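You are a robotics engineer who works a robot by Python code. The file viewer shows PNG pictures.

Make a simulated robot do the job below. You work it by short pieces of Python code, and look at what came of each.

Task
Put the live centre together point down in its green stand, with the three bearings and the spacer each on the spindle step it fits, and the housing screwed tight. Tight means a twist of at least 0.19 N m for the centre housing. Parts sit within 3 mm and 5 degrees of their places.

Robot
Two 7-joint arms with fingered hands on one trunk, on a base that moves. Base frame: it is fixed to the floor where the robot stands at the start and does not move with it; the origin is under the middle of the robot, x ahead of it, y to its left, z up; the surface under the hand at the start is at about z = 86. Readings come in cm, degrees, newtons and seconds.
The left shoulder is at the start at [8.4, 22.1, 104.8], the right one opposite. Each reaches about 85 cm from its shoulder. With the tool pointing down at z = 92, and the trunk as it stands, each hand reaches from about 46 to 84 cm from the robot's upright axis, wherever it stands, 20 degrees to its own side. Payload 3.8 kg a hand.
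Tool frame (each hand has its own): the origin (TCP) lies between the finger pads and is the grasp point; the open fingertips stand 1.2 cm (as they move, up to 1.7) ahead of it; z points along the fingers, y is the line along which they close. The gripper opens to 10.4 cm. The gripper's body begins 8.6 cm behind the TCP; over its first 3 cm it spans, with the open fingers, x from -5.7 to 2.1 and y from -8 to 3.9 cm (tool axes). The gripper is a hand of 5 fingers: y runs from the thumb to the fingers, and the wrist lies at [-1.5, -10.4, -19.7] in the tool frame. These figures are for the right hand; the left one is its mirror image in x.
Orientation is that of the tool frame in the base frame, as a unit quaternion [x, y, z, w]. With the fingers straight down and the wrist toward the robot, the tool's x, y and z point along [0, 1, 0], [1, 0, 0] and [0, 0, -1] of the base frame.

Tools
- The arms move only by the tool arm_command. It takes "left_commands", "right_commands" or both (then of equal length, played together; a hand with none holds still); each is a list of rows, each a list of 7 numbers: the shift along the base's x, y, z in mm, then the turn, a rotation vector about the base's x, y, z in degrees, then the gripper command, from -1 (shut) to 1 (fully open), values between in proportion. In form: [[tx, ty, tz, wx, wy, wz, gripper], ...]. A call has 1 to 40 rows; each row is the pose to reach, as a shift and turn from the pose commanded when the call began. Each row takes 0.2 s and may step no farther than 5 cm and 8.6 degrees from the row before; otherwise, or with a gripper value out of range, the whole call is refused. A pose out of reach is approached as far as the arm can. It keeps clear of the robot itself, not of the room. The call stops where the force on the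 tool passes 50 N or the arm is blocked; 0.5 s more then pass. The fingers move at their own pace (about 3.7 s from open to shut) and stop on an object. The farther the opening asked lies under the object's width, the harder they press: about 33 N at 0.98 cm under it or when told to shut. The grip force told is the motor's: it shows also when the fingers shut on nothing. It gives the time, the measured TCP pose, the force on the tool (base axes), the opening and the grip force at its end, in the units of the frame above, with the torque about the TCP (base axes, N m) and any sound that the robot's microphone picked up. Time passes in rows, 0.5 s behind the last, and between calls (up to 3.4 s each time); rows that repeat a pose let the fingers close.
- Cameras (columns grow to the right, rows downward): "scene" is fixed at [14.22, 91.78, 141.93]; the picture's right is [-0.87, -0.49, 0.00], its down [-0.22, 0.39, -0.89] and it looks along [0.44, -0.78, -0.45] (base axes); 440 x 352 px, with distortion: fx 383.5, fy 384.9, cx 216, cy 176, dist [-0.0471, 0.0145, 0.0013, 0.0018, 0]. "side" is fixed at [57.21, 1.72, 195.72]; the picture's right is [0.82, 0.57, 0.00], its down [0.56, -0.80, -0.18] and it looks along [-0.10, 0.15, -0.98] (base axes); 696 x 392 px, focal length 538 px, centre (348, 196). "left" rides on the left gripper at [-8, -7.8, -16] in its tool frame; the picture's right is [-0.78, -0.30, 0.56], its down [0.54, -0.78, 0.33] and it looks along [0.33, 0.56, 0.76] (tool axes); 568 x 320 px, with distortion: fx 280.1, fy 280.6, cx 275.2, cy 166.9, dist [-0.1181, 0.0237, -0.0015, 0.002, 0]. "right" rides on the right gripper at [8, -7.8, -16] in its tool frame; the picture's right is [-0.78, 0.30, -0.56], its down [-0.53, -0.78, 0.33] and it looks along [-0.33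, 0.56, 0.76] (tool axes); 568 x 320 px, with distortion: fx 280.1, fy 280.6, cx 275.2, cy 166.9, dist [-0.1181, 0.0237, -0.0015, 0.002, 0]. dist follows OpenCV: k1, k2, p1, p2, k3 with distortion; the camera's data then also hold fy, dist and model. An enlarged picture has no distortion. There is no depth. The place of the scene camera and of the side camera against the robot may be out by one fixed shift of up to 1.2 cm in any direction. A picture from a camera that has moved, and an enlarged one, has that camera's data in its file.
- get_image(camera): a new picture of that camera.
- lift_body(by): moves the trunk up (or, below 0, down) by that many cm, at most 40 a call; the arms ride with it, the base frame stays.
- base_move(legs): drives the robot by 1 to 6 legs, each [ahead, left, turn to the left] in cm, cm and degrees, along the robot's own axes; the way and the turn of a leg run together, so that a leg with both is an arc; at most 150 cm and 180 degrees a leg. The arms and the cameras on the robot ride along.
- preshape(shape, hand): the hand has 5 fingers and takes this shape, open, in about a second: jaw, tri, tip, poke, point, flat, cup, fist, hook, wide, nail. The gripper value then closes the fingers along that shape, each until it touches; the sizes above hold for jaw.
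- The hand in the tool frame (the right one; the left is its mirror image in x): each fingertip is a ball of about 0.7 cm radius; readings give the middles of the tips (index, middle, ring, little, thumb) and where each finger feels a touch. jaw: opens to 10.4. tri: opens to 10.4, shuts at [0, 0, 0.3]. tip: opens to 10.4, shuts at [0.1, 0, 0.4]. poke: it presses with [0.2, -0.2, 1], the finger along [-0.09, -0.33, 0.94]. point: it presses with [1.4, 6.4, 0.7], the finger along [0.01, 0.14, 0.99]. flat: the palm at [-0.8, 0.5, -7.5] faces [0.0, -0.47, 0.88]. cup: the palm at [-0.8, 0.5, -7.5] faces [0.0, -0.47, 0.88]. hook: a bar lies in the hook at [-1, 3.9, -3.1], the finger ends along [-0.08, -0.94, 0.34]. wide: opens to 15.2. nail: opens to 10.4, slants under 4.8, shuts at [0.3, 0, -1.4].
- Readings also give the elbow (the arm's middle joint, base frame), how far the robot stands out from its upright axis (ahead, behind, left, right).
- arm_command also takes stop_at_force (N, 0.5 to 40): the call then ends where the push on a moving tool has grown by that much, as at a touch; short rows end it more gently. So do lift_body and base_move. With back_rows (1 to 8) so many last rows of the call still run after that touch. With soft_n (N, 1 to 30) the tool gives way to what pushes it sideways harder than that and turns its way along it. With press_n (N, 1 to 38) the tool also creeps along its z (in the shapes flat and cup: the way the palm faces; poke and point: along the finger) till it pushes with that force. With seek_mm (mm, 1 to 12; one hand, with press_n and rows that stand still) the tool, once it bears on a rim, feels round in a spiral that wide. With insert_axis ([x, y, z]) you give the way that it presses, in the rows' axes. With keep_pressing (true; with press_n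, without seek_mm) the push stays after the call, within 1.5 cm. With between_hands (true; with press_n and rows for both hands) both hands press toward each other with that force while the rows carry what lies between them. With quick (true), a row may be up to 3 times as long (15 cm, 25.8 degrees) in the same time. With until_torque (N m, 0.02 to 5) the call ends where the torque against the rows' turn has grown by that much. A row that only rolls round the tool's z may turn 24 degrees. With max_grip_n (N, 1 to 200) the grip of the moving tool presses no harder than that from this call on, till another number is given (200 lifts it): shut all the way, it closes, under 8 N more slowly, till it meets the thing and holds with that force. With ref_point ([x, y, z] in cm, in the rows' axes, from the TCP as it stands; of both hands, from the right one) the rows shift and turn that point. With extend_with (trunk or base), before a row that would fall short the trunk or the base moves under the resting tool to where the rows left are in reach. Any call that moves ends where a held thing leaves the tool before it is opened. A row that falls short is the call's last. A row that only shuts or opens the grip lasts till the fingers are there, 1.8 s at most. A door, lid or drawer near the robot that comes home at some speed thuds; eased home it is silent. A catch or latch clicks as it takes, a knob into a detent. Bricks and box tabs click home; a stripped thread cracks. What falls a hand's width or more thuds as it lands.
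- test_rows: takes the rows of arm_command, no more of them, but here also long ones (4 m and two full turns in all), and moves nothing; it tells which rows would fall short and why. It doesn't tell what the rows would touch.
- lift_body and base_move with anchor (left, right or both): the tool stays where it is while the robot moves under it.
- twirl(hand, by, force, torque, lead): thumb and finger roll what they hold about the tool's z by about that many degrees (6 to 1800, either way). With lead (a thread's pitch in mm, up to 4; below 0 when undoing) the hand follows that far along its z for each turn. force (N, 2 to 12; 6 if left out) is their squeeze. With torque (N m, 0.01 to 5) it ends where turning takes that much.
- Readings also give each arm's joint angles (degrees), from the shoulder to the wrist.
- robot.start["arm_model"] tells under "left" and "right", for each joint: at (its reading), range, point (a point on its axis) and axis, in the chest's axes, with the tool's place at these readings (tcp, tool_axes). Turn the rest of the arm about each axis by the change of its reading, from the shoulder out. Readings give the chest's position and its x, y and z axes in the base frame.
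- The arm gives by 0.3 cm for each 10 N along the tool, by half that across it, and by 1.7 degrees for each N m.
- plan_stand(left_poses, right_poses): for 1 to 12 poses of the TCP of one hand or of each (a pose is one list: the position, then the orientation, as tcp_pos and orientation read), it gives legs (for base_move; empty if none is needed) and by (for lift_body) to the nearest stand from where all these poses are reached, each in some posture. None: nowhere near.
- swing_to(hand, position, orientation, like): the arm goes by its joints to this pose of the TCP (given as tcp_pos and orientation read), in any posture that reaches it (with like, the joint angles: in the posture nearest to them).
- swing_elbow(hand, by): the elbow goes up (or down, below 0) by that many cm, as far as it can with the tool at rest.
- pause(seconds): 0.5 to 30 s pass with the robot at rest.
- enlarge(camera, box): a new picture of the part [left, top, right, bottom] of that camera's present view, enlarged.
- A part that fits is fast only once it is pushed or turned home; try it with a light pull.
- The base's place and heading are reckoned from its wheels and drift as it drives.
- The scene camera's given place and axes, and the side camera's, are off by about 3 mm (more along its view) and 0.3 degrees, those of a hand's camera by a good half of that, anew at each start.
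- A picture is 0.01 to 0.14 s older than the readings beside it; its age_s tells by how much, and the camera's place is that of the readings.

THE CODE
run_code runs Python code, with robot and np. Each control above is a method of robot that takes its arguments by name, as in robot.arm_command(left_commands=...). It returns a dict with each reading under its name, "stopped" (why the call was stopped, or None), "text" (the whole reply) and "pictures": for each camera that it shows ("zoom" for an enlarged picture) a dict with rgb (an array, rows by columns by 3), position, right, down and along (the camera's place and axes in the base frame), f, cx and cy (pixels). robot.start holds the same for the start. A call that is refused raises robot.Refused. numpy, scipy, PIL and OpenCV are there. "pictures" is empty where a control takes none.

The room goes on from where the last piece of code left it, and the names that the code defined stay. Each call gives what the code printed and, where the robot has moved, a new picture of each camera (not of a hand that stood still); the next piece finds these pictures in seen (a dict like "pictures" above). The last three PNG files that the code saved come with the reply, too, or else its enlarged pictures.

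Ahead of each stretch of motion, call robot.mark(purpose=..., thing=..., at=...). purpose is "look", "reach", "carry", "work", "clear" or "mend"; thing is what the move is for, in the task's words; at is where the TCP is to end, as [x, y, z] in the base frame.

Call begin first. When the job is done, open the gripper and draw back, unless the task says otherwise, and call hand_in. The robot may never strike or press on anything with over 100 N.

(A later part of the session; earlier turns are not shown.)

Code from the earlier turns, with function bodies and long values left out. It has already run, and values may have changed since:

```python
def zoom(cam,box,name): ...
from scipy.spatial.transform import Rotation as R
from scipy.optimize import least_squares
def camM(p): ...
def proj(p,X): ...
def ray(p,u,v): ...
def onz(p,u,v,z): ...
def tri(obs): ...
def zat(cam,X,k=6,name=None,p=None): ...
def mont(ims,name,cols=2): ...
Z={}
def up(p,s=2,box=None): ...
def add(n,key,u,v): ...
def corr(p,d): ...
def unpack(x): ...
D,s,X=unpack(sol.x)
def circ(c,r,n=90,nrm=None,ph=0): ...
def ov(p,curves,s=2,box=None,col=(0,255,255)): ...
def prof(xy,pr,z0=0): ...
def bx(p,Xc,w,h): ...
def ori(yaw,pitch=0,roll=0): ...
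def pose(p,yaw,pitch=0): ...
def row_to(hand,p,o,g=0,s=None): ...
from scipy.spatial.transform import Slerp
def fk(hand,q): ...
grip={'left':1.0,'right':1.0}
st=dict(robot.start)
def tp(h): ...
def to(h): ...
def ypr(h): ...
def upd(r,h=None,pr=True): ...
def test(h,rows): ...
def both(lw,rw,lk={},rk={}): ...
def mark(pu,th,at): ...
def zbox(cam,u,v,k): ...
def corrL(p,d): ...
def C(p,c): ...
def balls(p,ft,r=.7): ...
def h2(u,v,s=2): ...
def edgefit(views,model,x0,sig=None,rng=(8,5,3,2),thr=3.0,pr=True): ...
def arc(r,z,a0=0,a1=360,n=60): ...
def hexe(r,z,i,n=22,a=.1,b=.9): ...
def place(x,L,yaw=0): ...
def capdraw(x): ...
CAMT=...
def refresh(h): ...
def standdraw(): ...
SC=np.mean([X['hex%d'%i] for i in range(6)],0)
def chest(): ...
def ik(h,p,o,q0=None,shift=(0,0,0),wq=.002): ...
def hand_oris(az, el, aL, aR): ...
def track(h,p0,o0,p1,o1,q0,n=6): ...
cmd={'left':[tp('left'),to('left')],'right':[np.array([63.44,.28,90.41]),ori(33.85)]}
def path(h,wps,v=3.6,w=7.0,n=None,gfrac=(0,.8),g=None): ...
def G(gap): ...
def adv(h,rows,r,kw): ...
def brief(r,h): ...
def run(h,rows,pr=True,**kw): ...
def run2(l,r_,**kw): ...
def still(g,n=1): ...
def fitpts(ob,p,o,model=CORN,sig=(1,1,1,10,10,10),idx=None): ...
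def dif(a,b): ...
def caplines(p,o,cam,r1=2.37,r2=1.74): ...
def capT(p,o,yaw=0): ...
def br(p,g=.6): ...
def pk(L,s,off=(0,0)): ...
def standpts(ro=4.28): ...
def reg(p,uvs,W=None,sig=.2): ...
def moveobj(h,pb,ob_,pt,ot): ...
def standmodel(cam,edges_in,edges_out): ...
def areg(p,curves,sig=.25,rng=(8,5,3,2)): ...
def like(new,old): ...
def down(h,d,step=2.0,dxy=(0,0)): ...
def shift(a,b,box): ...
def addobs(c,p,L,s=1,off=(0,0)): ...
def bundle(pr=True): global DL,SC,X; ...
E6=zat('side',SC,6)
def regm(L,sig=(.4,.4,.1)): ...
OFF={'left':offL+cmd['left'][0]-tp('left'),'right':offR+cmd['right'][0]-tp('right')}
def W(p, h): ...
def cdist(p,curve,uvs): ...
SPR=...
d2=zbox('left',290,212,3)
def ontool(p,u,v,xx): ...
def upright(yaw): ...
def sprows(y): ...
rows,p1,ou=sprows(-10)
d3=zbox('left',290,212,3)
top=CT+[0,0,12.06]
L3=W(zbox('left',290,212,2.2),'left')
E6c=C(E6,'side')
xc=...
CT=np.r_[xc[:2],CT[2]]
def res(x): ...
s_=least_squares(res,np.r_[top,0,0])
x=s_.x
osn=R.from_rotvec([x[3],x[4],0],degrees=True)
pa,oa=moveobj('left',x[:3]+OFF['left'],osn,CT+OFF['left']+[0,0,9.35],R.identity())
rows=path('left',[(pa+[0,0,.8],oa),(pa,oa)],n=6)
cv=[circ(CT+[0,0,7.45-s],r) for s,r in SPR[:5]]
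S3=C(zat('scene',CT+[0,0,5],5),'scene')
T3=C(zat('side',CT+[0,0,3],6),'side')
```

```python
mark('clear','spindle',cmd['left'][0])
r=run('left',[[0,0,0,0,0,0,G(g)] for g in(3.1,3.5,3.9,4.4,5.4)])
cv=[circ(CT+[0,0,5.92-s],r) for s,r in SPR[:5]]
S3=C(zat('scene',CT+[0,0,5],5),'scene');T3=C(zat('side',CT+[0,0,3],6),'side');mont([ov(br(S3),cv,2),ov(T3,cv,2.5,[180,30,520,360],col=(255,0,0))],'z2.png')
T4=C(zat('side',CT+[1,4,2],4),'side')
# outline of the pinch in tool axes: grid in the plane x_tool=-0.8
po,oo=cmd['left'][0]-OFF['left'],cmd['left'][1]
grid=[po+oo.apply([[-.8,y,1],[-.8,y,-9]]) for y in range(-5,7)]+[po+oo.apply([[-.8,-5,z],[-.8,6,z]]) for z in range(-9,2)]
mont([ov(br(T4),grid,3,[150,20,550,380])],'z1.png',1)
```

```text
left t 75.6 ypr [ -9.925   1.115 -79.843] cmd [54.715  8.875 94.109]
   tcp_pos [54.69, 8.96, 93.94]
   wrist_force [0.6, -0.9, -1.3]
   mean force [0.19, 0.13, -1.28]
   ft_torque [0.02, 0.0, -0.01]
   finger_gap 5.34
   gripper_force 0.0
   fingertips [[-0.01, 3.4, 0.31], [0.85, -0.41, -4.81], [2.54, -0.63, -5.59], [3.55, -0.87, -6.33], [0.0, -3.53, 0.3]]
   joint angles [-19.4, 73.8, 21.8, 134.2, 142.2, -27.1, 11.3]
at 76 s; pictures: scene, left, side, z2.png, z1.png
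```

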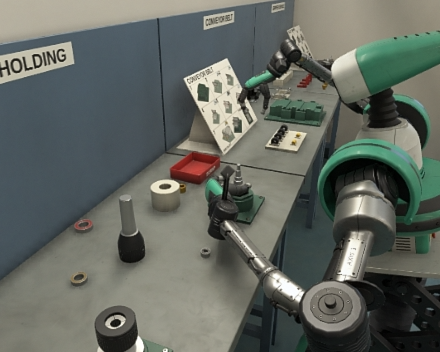

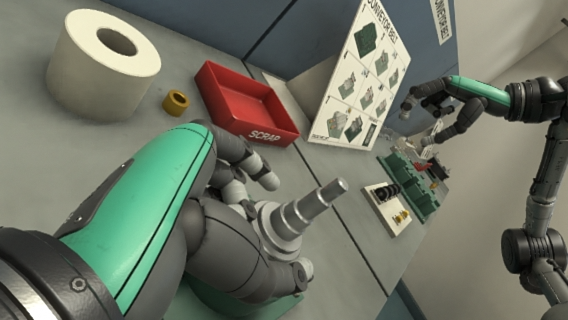

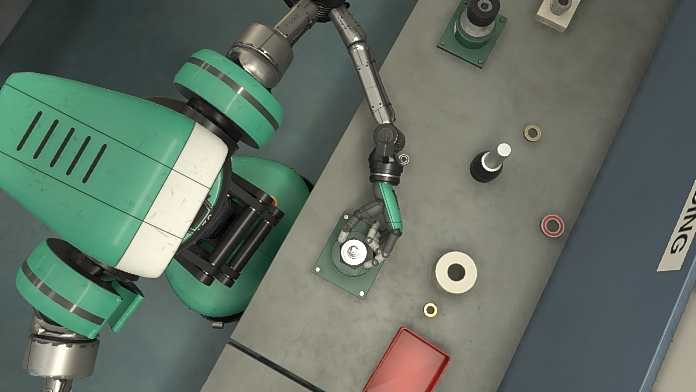

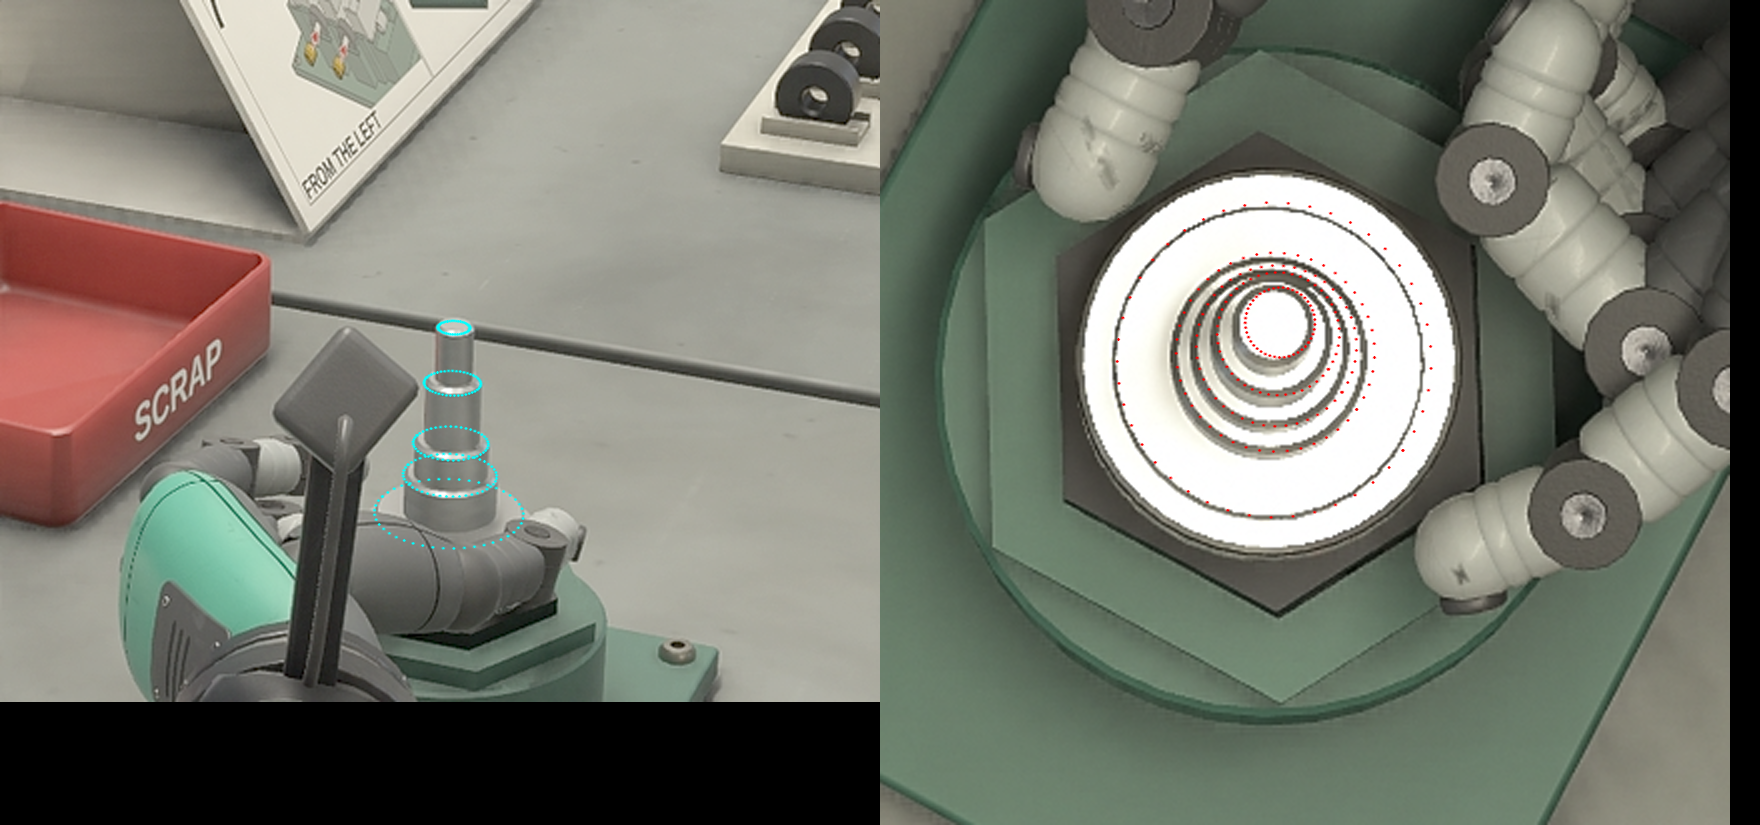

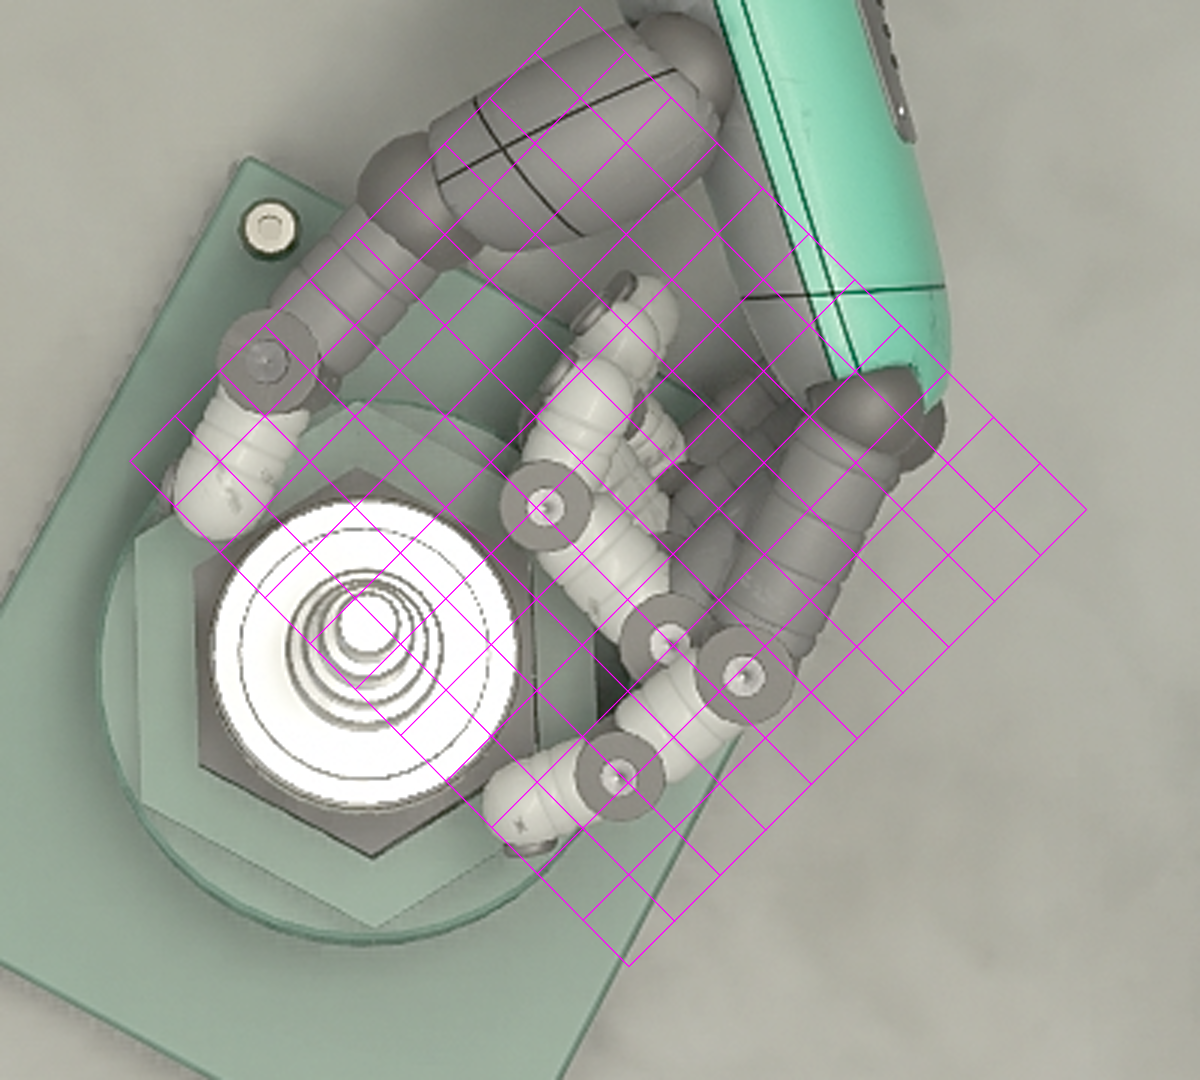

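```python
TZ=85.97
wn=np.array([np.cos(np.radians(7.05)),np.sin(np.radians(7.05)),0])
ps=C(Z['red','side'],'side');w1=onz(ps,547,0,TZ);w2=onz(ps,367,390,TZ)
pl=C(Z['red','left'],'left');pr_=C(Z['red','right'],'right');pc=C(Z['red','scene'],'scene')
print('wall dist',(w1-X['red'])@wn,(w2-X['red'])@wn,(onz(pl,385,0,TZ)-X['red'])@wn,(onz(pr_,236,0,TZ)-X['red'])@wn,(onz(pc,387,0,TZ)-X['red'])@wn)
SPH=np.array([[1.5,-10.4,-19.7,5],[1.5,-13.7,-24.1,5.5],[1.5,-7,-15,4.2],[1.5,-3,-11,4.2],[1.5,1,-7,4.3],[4.5,1,-4.5,1.5],[0,3.5,-1.5,2],[0,-3.5,-1.5,2],[0,0,0,2.4],[-8,-7.8,-16,2.5]])
def clear(h,rows,obst):
    S_=SPH.copy()
    if h=='right': S_[:,0]*=-1
    out={}
    for i,rw in enumerate(rows):
        P=cmd[h][0]+np.array(rw[:3])/10+(R.from_rotvec(rw[3:6],degrees=True)*cmd[h][1]).apply(S_[:,:3])
        for n,(c,rad,top) in obst.items():
            d=np.hypot(np.maximum(np.linalg.norm(P[:,:2]-c[:2],axis=1)-rad,0),np.maximum(P[:,2]-top,0))-S_[:,3]
            if n not in out or d.min()<out[n][0]: out[n]=(round(float(d.min()),1),i,int(d.argmin()))
        d=(w1-P)@wn-S_[:,3]
        if 'wall' not in out or d.min()<out['wall'][0]: out['wall']=(round(float(d.min()),1),i,int(d.argmin()))
    print(out)
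OB=dict(housing=(X['htop'],1.5,101.1),hbody=(X['htop'],3,92),holder=(X['sptop'],4,91.9),spindle=(CT,1,99))
ored=ori(59,0,-20);tr=np.r_[X['red'][:2],TZ+.85]+OFF['left']-ored.apply([0,-.06,.31])
p=cmd['left'][0];m=Slerp([0,1],R.concatenate([cmd['left'][1],ored]))
rows=path('left',[(p+[.8,4,2.2],m(.02)),((63,18.5,101.5),m(.35)),((77,29.5,98),m(.85)),(tr+[-.3,0,3.5],ored)],g=G(5.5))
test('left',rows+[(np.array(rows[-1])+[6,0,-37,0,0,0,0]).tolist()]);clear('left',rows[4:],OB)
q=st['left_joint angles']
for rw in rows[1::2]:
    q,e,pts=ik('left',cmd['left'][0]+np.array(rw[:3])/10,R.from_rotvec(rw[3:6],degrees=True)*cmd['left'][1],q);print(q.round(),round(e,1),pts[3].round(),pts[6].round())
```

```text
wall dist 4.00139000582284 4.013527227906912 4.110952307678682 4.0093920062894615 3.95823820768116
19 every row is in reach
{'housing': (3.9, 7, 4), 'hbody': (7.5, 10, 5), 'holder': (6.7, 6, 8), 'spindle': (6.2, 0, 8), 'wall': (0.5, 13, 6)}
[-23.  71.  32. 132. 139. -35.  17.] 0.0 [18. 47. 97.] [51. 28. 97.]
[-26.  72.  45. 130. 128. -39.  36.] 0.0 [19. 47. 98.] [ 52.  31. 102.]
[-25.  80.  54. 129. 107. -44.  64.] 0.0 [ 21.  48. 102.] [ 53.  31. 108.]
[-23.  89.  56. 124.  94. -50.  79.] 0.0 [ 24.  48. 105.] [ 56.  31. 111.]
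[-24.  99.  54. 117.  85. -57.  90.] 0.0 [ 27.  47. 109.] [ 59.  30. 112.]
[-26. 110.  53. 108.  79. -61.  97.] 0.0 [ 31.  45. 113.] [ 64.  30. 112.]
[-31. 120.  51.  97.  77. -63.  99.] 0.0 [ 35.  43. 115.] [ 68.  31. 111.]
[-38. 127.  48.  86.  74. -60. 100.] 0.0 [ 38.  41. 115.] [ 72.  33. 107.]
[-43. 130.  48.  79.  74. -58. 100.] 0.0 [ 40.  40. 114.] [ 74.  34. 105.]
at 76 s; pictures: scene, side
```

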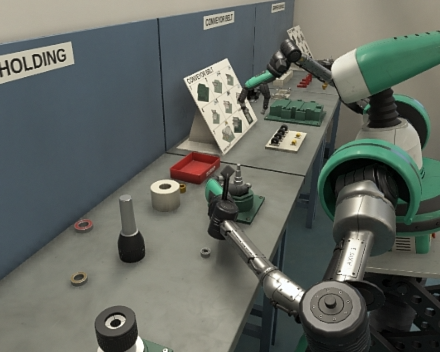

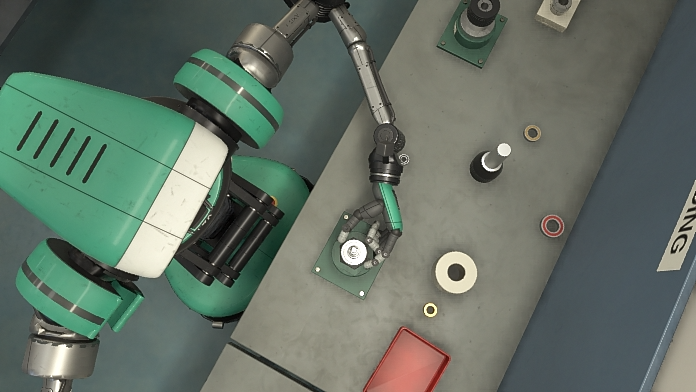

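```python
rows=path('left',[(p+[.8,4,2.2],m(.02)),((63,18,102),m(.35)),((77,29,98.5),m(.85)),(tr+[-.6,0,3.0],ored)],g=G(5.6))
mark('reach','large (red) bearing',tr)
r=run('left',rows);refresh('left')
L1=W(zbox('left',290,222,3),'left');S1=C(zat('scene',X['red']+[0,0,2],6),'scene');T1=C(zat('side',X['red']+[0,0,2],6),'side')
ft=cmd['left'][0]-OFF['left']+to('left').apply(np.array(st['left_fingertips']))
cv=prof(X['red'],[(0,2.05),(0,1.57),(0,2.35),(-1.15,2.35)],X['red'][2])
mont([ov(br(L1),cv,2)],'z1.png',1);mont([ov(br(S1),cv+balls(S1,ft[[0,4]]),2),ov(br(T1),cv+balls(T1,ft[[0,4]]),2,[130,10,570,370])],'z2.png')
```

```text
left t 79.7 ypr [ 58.803  -0.213 -20.039] cmd [83.303 36.674 90.151]
   tcp_pos [83.24, 36.7, 90.26]
   wrist_force [-0.6, 0.2, 1.4]
   ft_torque [-0.03, -0.02, 0.01]
   finger_gap 5.48
   gripper_force 0.0
   fingertips [[-0.01, 3.4, 0.31], [0.79, -0.37, -4.63], [2.53, -0.76, -5.59], [3.55, -0.87, -6.33], [0.02, -3.55, 0.32]]
   joint angles [-46.0, 127.0, 53.0, 80.8, 70.1, -60.1, 100.2]
left now [83.261 36.905 90.231] [ 58.829  -0.167 -20.137] moved [ 0.021  0.205 -0.029]
at 80 s; pictures: scene, left, side, z1.png, z2.png
```

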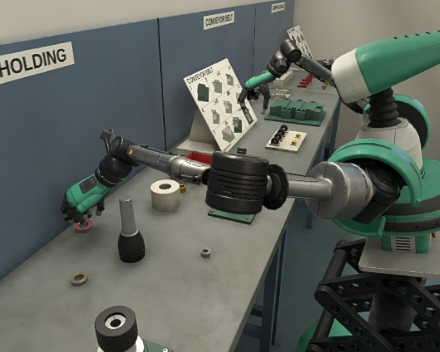

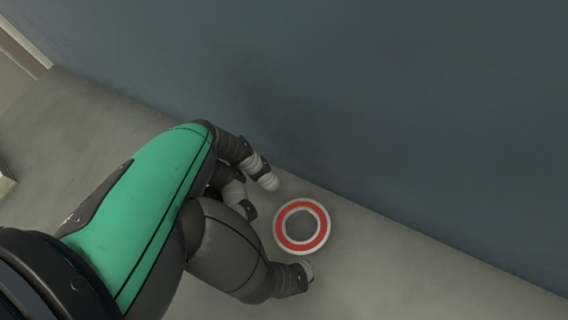

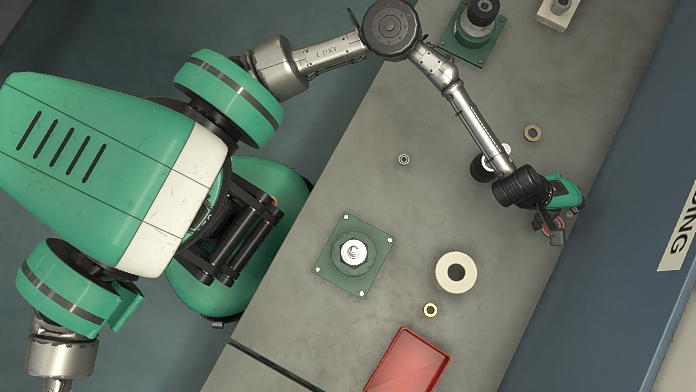

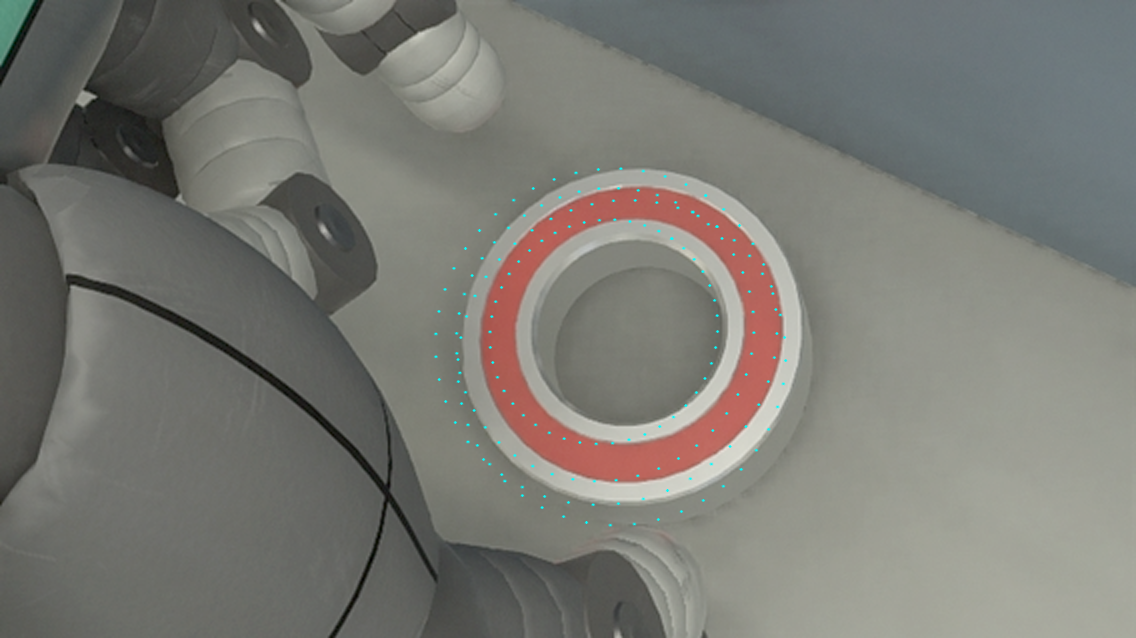

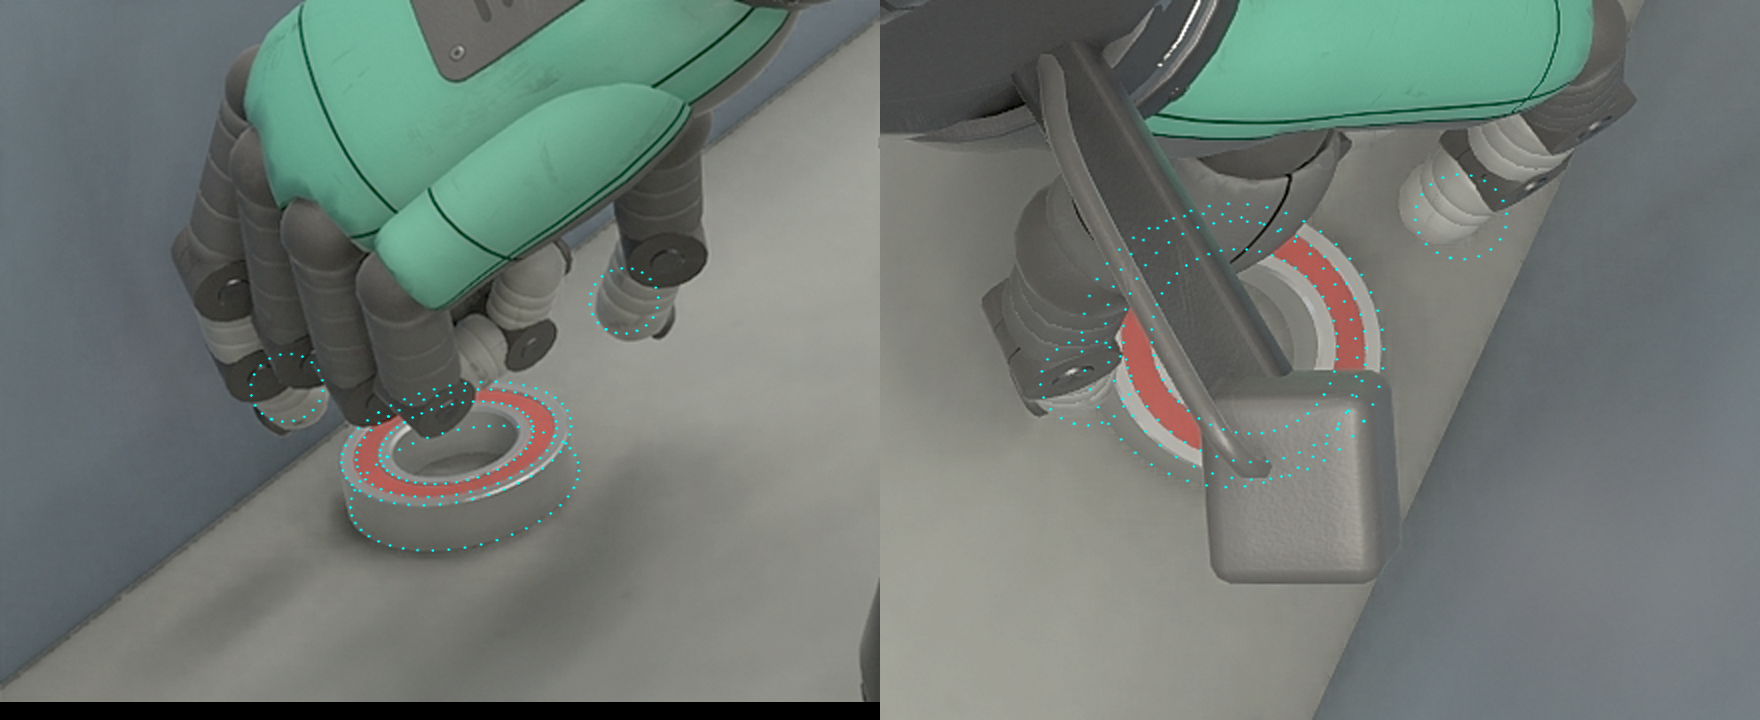

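```python
RAD={}
for n,rr in dict(red=(2.05,1.57),yel=(1.53,1.24),small=(.93,.66),spacer=(1.23,.82)).items():
    v=C(Z[n,'side'],'side');z=X[n][2]
    x=edgefit([v],lambda x,k:[(np.r_[x[:2],z]+arc(x[2],0),0),(np.r_[x[:2],z]+arc(x[3],0),0)],[X[n][0],X[n][1],*rr],rng=(2,1.5,1.5));RAD[n]=x[2:]
    print(n,x,X[n])
def ringfit(v,n,c0,tilt=(0,0),sig=(1,1,1,20,20),rng=(4,3,2,1.5),arcs=((0,360),(0,360))):
    return edgefit([v] if isinstance(v,dict) else v,lambda x,k:[(place(x,arc(RAD[n][j],0,*arcs[j],90)),0) for j in(0,1)],np.r_[c0,tilt],sig=sig,rng=rng)
c0=onz(L1,*h2(631,332),X['red'][2]);xr=ringfit(L1,'red',c0,sig=(1,1,1,.02,.02));print(xr[:3]-X['red'])
# hand camera check on the fingertips (tool axes)
ftt=np.array(st['left_fingertips'])
mont([ov(br(L1),[place(xr,circ([0,0,0],r)) for r in RAD['red']]+balls(L1,ft[[0,4]],.66),2)],'z1.png',1)
```

```text
fit [83.88  36.692  2.064  1.556] n [60, 60] med 0.22
red [83.88  36.692  2.064  1.556] [83.903 36.688 87.134]
fit [70.265 51.138  1.571  1.202] n [60, 60] med 0.21
yel [70.265 51.138  1.571  1.202] [70.278 51.152 86.959]
fit [51.399 30.759  0.953  0.677] n [60, 60] med 0.0
small [51.399 30.759  0.953  0.677] [51.411 30.769 87.074]
fit [72.777  8.384  1.264  0.849] n [60, 60] med 0.01
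spacer [72.777  8.384  1.264  0.849] [72.78   8.377 87.787]
fit [84.116 36.397 87.138 -0.001  0.001] n [90, 90] med 0.24
[ 0.213 -0.291  0.004]
at 80 s; pictures: z1.png
```

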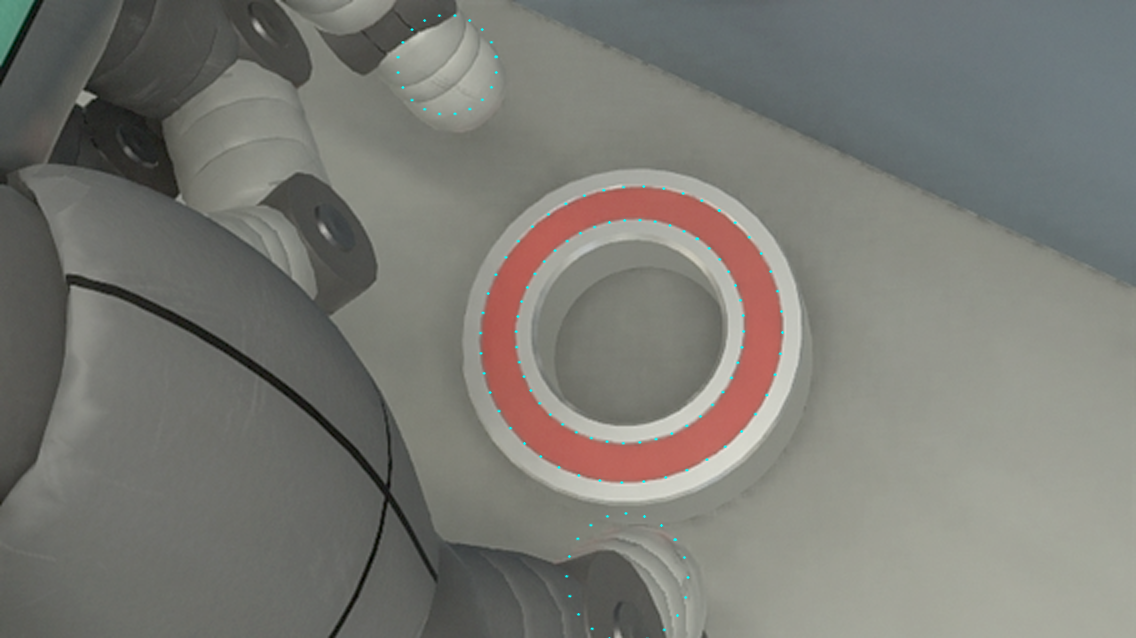

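```python
tr2=tr+[.24,-.2,0]
d=(tr2-cmd['left'][0])*10;g=G(5.3)
rows=[[d[0]*a,d[1]*a,z,0,0,0,g] for a,z in[(.3,-5),(.7,-13),(1,-20),(1,-25),(1,-28),(1,-30),(1,-31.2),(1,-32.4),(1,-33.5)]]
r=run('left',rows,stop_at_force=2.0)
e0=zbox('left',285,218,3);S1=C(zat('scene',X['red']+[0,0,1],6),'scene');T1=C(zat('side',X['red']+[0,0,2],6),'side')
mont([up(br(e0),1.5),up(br(S1),3.5,[100,90,340,250]),up(br(T1),2,[130,10,570,300])],'z2.png')
```

```text
left t 81.8 ypr [ 58.783  -0.105 -20.069] cmd [84.1  36.47 87.32]
   tcp_pos [84.1, 36.47, 87.32]
   wrist_force [0.1, 0.2, 0.9]
   ft_torque [-0.06, 0.03, 0.0]
   finger_gap 5.35
   gripper_force 0.0
   fingertips [[-0.08, 3.25, 0.44], [0.79, -0.37, -4.63], [2.53, -0.76, -5.59], [3.55, -0.87, -6.33], [0.0, -3.49, 0.28]]
   touch [None, None, None, None, [0.52, -3.77, 1.11]]
   joint angles [-49.8, 128.6, 53.3, 78.8, 68.7, -57.5, 102.1]
  >> stopped in row 7 (left hand): the force on the tool changed by as much as was asked; the commanded pose now lies on the row's line, as far along as the tool got
at 82 s; pictures: scene, left, side, z2.png
```

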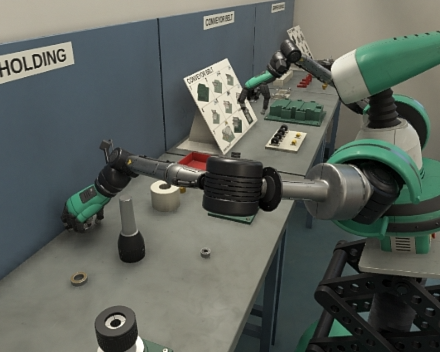

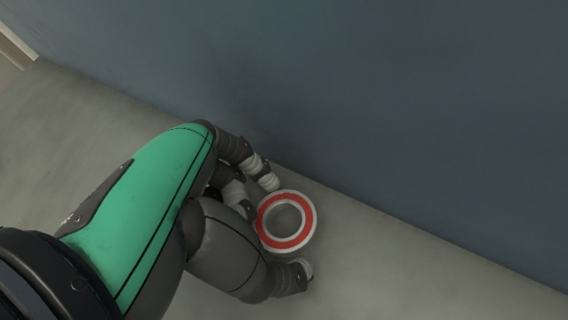

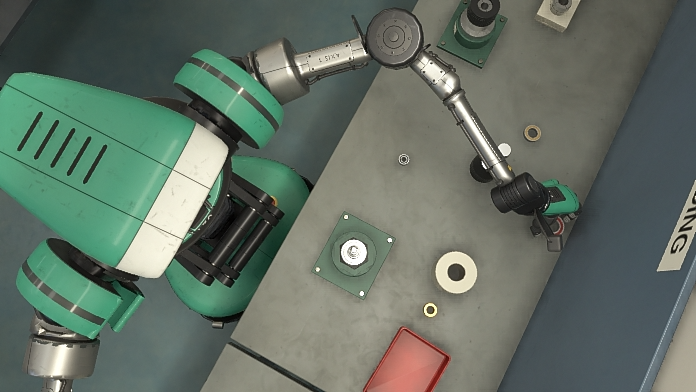

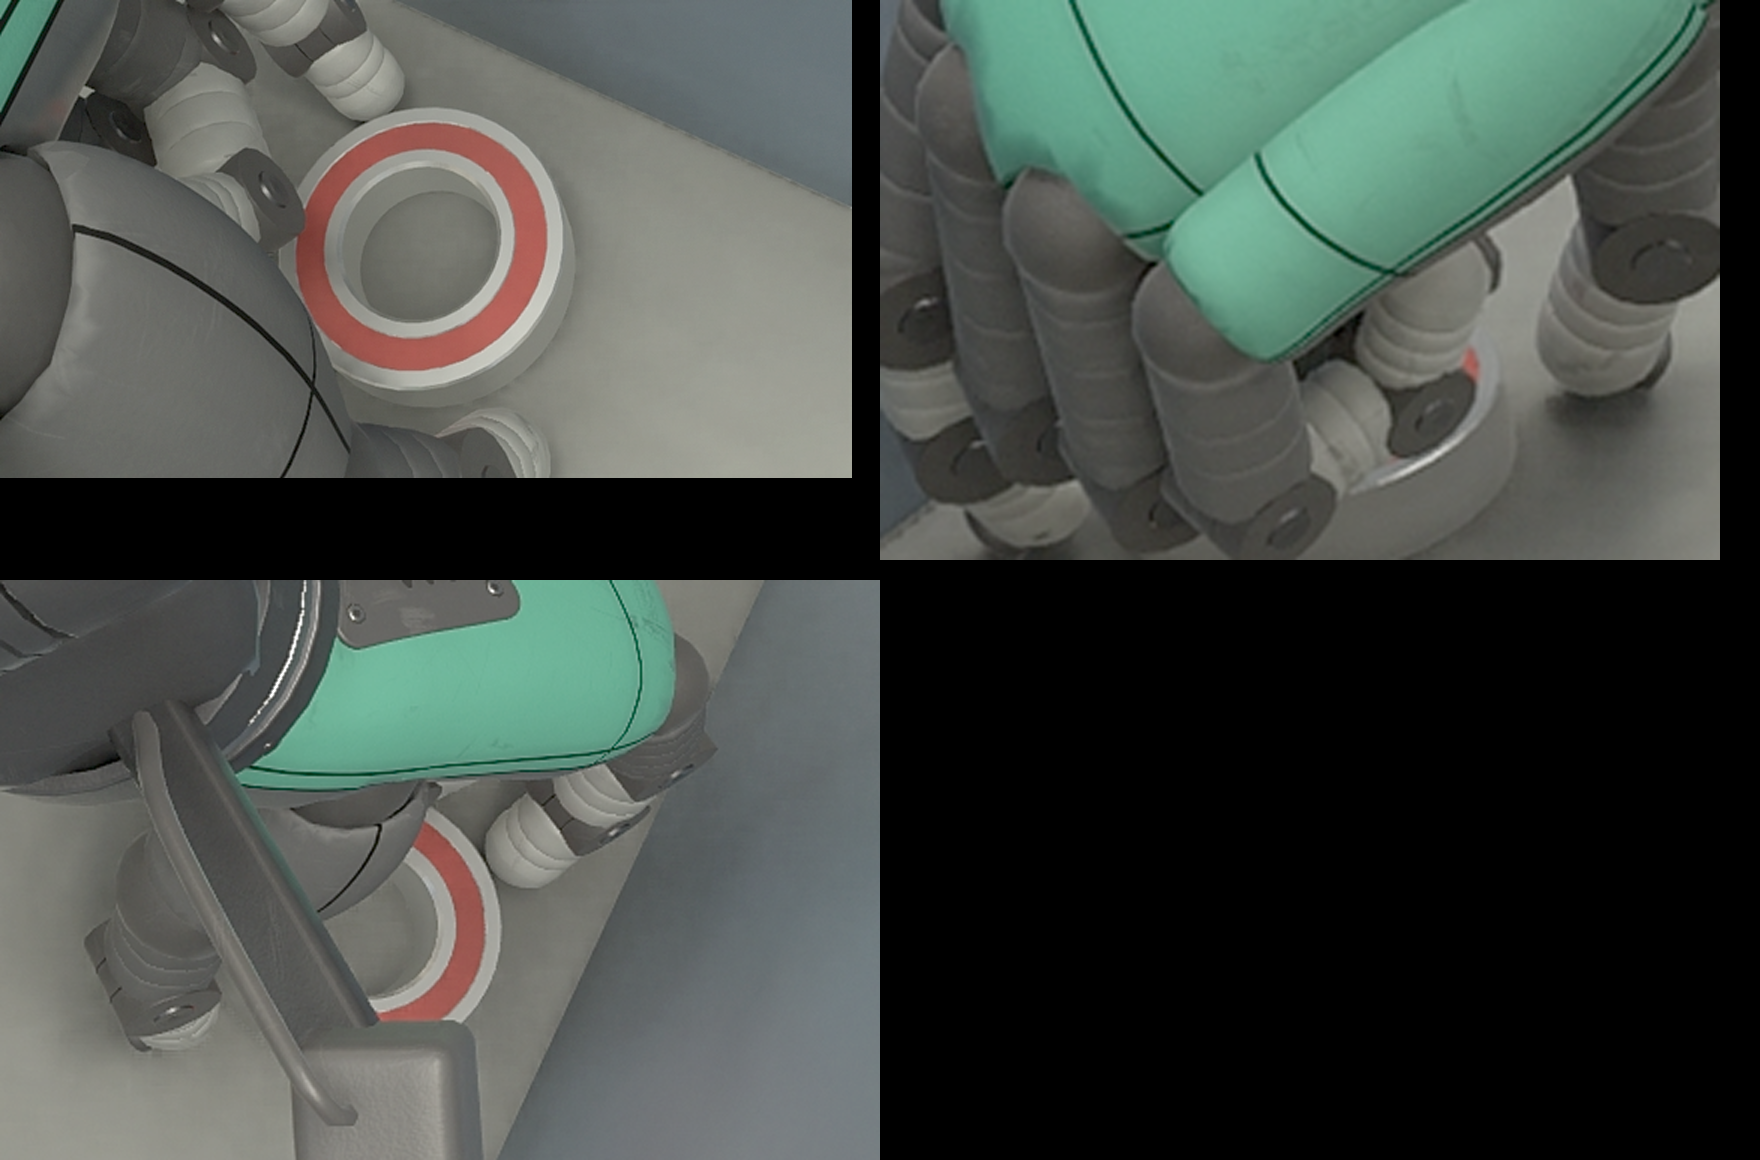

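```python
def TC(p,h):  # hand camera in tool axes
    q=dict(p);q['position']=CAMT[h][0].copy();M=CAMT[h][1];q['right'],q['down'],q['along']=M[0],M[1],M[2];return C(q,h)
print(CAMT['left'][0],CAMT['right'][0])
def LV(p,h,o=None):  # hand camera with base axes and the TCP as origin
    o=o or cmd[h][1];q=TC(p,h)
    for k in('position','right','down','along'): q[k]=o.apply(q[k])
    return q
cmd['left'][1]=ored
v=LV(e0,'left');c0=onz(v,*h2(421,245,1.5),-.1);xr=ringfit(v,'red',c0,sig=(1,1,1,.02,.02));print('tool',ored.inv().apply(xr[:3]-[0,0,.25]))
r=run('left',[[0,0,-.8,0,0,0,grip['left']]]+[[0,0,-.8,0,0,0,-1]]*5,max_grip_n=9)
e1=zbox('left',285,218,3);xr=ringfit(LV(e1,'left'),'red',xr[:3],rng=(8,5,3,2,1.5))
mont([ov(br(LV(e1,'left')),[place(xr,circ([0,0,0],r)) for r in RAD['red']],2),up(br(zat('scene',X['red']+[0,0,1],6)),3.5,[100,110,340,290])],'z2.png')
```

```text
[ -7.98  -7.85 -15.96] [  8.01  -7.74 -15.84]
fit [ 0.01  -0.195 -0.08  -0.001  0.   ] n [86, 90] med 0.25
tool [ 0.01  -0.162  0.347]
left t 84.1 ypr [ 58.764   0.004 -20.1  ] cmd [84.1  36.47 87.24]
   tcp_pos [84.07, 36.42, 87.28]
   wrist_force [-0.8, -0.7, 3.7]
   mean force [-0.75, -0.76, 2.56]
   ft_torque [-0.11, 0.03, -0.01]
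   finger_gap 4.17
   gripper_force 8.3
   fingertips [[-0.01, 2.67, 0.41], [0.84, -0.26, -5.81], [2.55, -0.54, -6.51], [3.55, -0.7, -7.06], [-0.07, -2.96, 0.32]]
   touch [[0.03, 2.04, 0.29], None, None, None, [0.13, -2.66, 0.49]]
   joint angles [-49.9, 128.6, 53.3, 78.7, 68.8, -57.4, 102.1]
fit [ 0.011 -0.152 -0.444 -2.786  6.186] n [56, 68] med 0.43
at 84 s; pictures: scene, left, side
```

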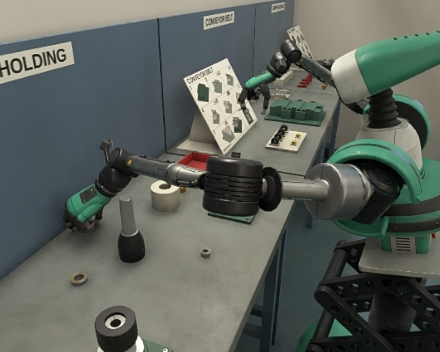

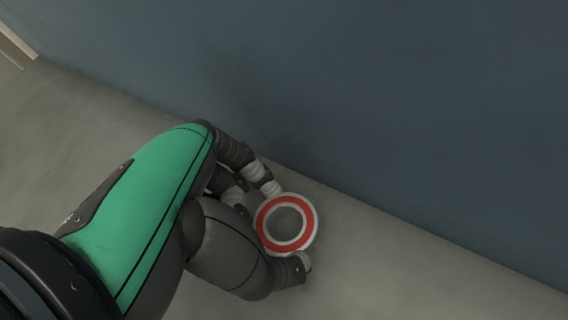

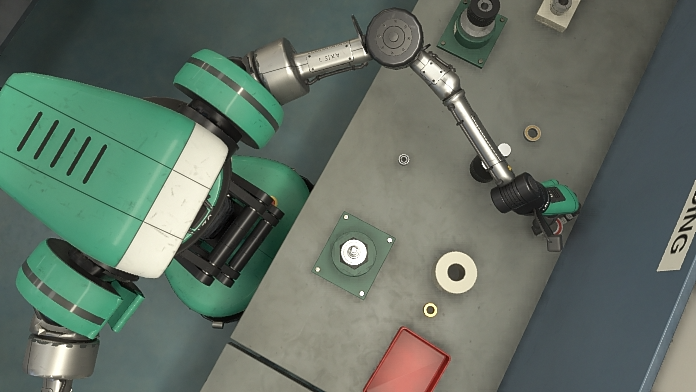

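```python
def feat(p,n):
    a=p['rgb'].astype(float);s=a.sum(-1)+25
    f={'red':(a[...,0]-a[...,1])/s*500,'yel':(a[...,0]-a[...,2])/s*550,'spacer':(a[...,0]-a[...,2])/s*450,'small':255-255*(a.mean(-1)/255)**.6}[n]
    return dict(p,rgb=np.repeat(np.clip(f,0,255)[...,None],3,-1))
def ringfit(v,n,c0,tilt=(0,0),sig=(1,1,1,20,20),rng=(12,6,3,2),arcs=((0,360),(0,360)),thr=12):
    vs=[feat(a,n) for a in([v] if isinstance(v,dict) else v)]
    return edgefit(vs,lambda x,k:[(place(x,arc(RAD[n][j],0,*arcs[j],90)),(-1,1)[j]) for j in(0,1)],np.r_[c0,tilt],sig=sig,rng=rng,thr=thr)
for n in('red','yel'):
    v=feat(C(Z[n,'side'],'side'),n);z=X[n][2]
    x=edgefit([v],lambda x,k:[(np.r_[x[:2],z]+arc(x[2],0),-1),(np.r_[x[:2],z]+arc(x[3],0),1)],[X[n][0],X[n][1],*RAD[n]],rng=(3,2));RAD[n]=x[2:]
x0=ringfit(LV(e0,'left'),'red',[0,-.2,-.08]);x1=ringfit(LV(e1,'left'),'red',[0,-.2,-.05])
p=cmd['left'][0];mark('carry','large (red) bearing',CT+[0,0,1.6])
r=run('left',path('left',[(p+[-.1,0,.7],None),(p+[-.7,-.2,1.8],None)],n=4))
e2=zbox('left',285,218,3);x2=ringfit(LV(e2,'left'),'red',x1[:3])
mont([ov(br(LV(e2,'left')),[place(x2,circ([0,0,0],r)) for r in RAD['red']],2),up(br(zat('scene',X['red']+[0,0,1],6)),3,[100,80,340,290])],'z1.png',1)
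```

```text
fit [83.878 36.687  2.052  1.568] n [60, 60] med 0.02
fit [70.264 51.132  1.552  1.22 ] n [60, 60] med 0.06
fit [ 0.011 -0.199 -0.081 -0.257 -0.085] n [89, 90] med 0.23
fit [-0.142 -0.412 -0.043  0.038 -0.104] n [86, 90] med 0.24
left t 85.2 ypr [ 58.941  -0.189 -20.026] cmd [83.4  36.27 89.04]
   tcp_pos [83.36, 36.32, 88.85]
   wrist_force [-0.6, 0.4, -0.7]
   ft_torque [-0.02, 0.0, 0.02]
   finger_gap 4.08
   gripper_force 8.9
   fingertips [[-0.01, 2.67, 0.41], [0.74, -0.18, -5.86], [2.44, -0.39, -6.62], [3.68, -0.49, -7.1], [-0.07, -2.96, 0.32]]
   touch [[0.06, 2.14, 0.38], None, None, None, [-0.04, -2.38, 0.29]]
   joint angles [-47.3, 127.2, 53.3, 81.3, 68.8, -59.6, 101.9]
fit [-0.153 -0.359 -0.072  0.276 -0.154] n [85, 90] med 0.23
at 85 s; pictures: scene, left, side, z1.png
```

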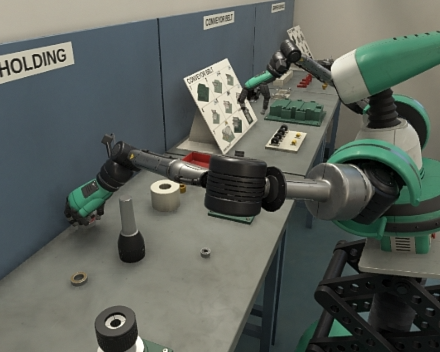

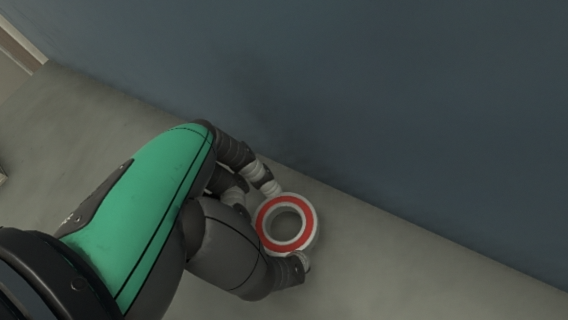

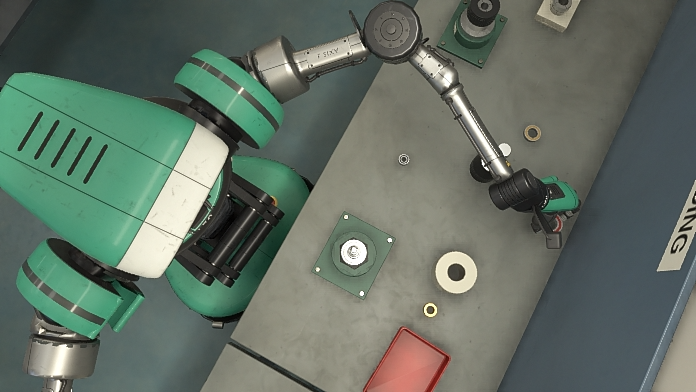

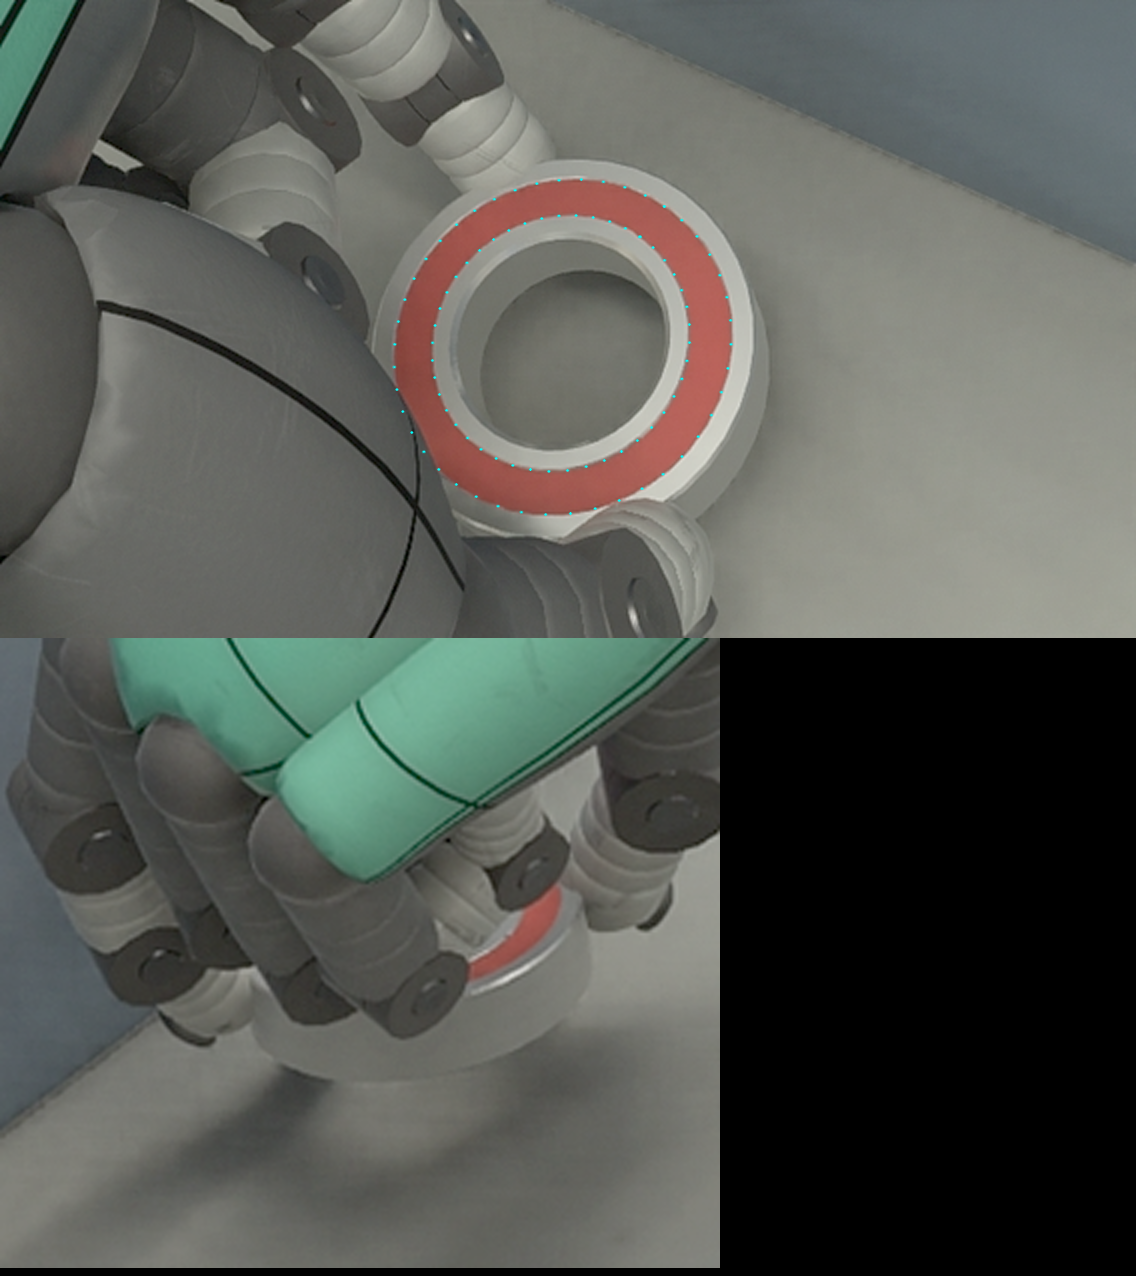

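```python
T0=C(zat('side',CT+[0,0,3],6),'side')
xs=edgefit([T0],lambda x,k:[(np.r_[x[:2],93.5]+arc(x[2],0),-1),(np.r_[x[3:5],99.0]+arc(x[5],0),-1),(np.r_[x[6:8],94.65]+arc(x[8],0,200,340),-1)],[54.23,8.53,1.93,54.23,8.54,.41,54.23,8.53,1.16],rng=(2,1.5,1.5))
AX=np.array([xs[0]*.8+xs[3]*.2,xs[1]*.8+xs[4]*.2,99.0]);print(AX)
inh=ored.inv().apply(x2[:3]);os_=ori(-12,0,-20)
def tcp_for(ztop,o,inh,h='left'): return np.r_[AX[:2],ztop]+OFF[h]-o.apply(inh)
p=cmd['left'][0];pa=tcp_for(101.0,os_,inh);pb_=tcp_for(97.25,os_,inh)
rows=path('left',[((76,28.5,96.5),ori(38,0,-20)),(pa+[4,3.5,.6],ori(-7,0,-20)),(pa,os_)],v=2.3,w=5)
last=np.array(rows[-1]);rows+=[(last-[0,0,k,0,0,0,0]).tolist() for k in(4,11,20,28,34,37.5)]
clear('left',rows,OB)
if test('left',rows+[(last-[0,0,66,0,0,0,0]).tolist()]):
    r=run('left',rows);refresh('left')
    e3=zbox('left',285,218,3);v=LV(e3,'left');x3=ringfit(v,'red',os_.apply(inh))
    rel=AX+OFF['left']-cmd['left'][0]
    T1=C(zat('side',CT+[0,0,3],6),'side');cv=[circ(AX-[0,0,1.75],r) for r in RAD['red']]
    mont([ov(br(v),[place(x3,circ([0,0,0],r)) for r in RAD['red']]+[circ(rel-[0,0,s],r) for s,r in SPR[:2]],2),ov(T1,cv,2.5,[180,60,520,330],col=(0,0,255))],'z1.png',1)
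```

```text
fit [54.231  8.5    1.932 54.223  8.501  0.406 54.23   8.508  1.155] n [60, 60, 60] med 0.01
[54.23  8.5  99.  ]
{'housing': (3.9, 1, 2), 'hbody': (6.8, 3, 5), 'holder': (5.1, 9, 8), 'spindle': (-2.4, 24, 8), 'wall': (1.2, 0, 6)}
28 every row is in reach
left t 90.9 ypr [-12.216   0.047 -20.243] cmd [54.679  8.352 97.362]
   tcp_pos [54.69, 8.38, 97.25]
   wrist_force [0.2, -0.6, -1.1]
   ft_torque [0.0, 0.0, -0.02]
   finger_gap 4.05
   gripper_force 8.7
   fingertips [[-0.01, 2.67, 0.41], [0.74, -0.18, -5.86], [2.44, -0.39, -6.62], [3.68, -0.49, -7.1], [-0.03, -2.88, 0.27]]
   touch [[0.01, 2.12, 0.39], None, None, None, [0.0, -2.38, 0.28]]
   joint angles [-24.2, 105.2, 62.2, 140.2, 93.8, -57.8, 63.1]
left now [54.718  8.349 97.416] [-12.177   0.066 -20.245] moved [ 0.028 -0.031  0.166]
fit [-0.368 -0.    -0.062 -0.222 -0.316] n [85, 90] med 0.02
at 91 s; pictures: scene, left, side, z1.png
```

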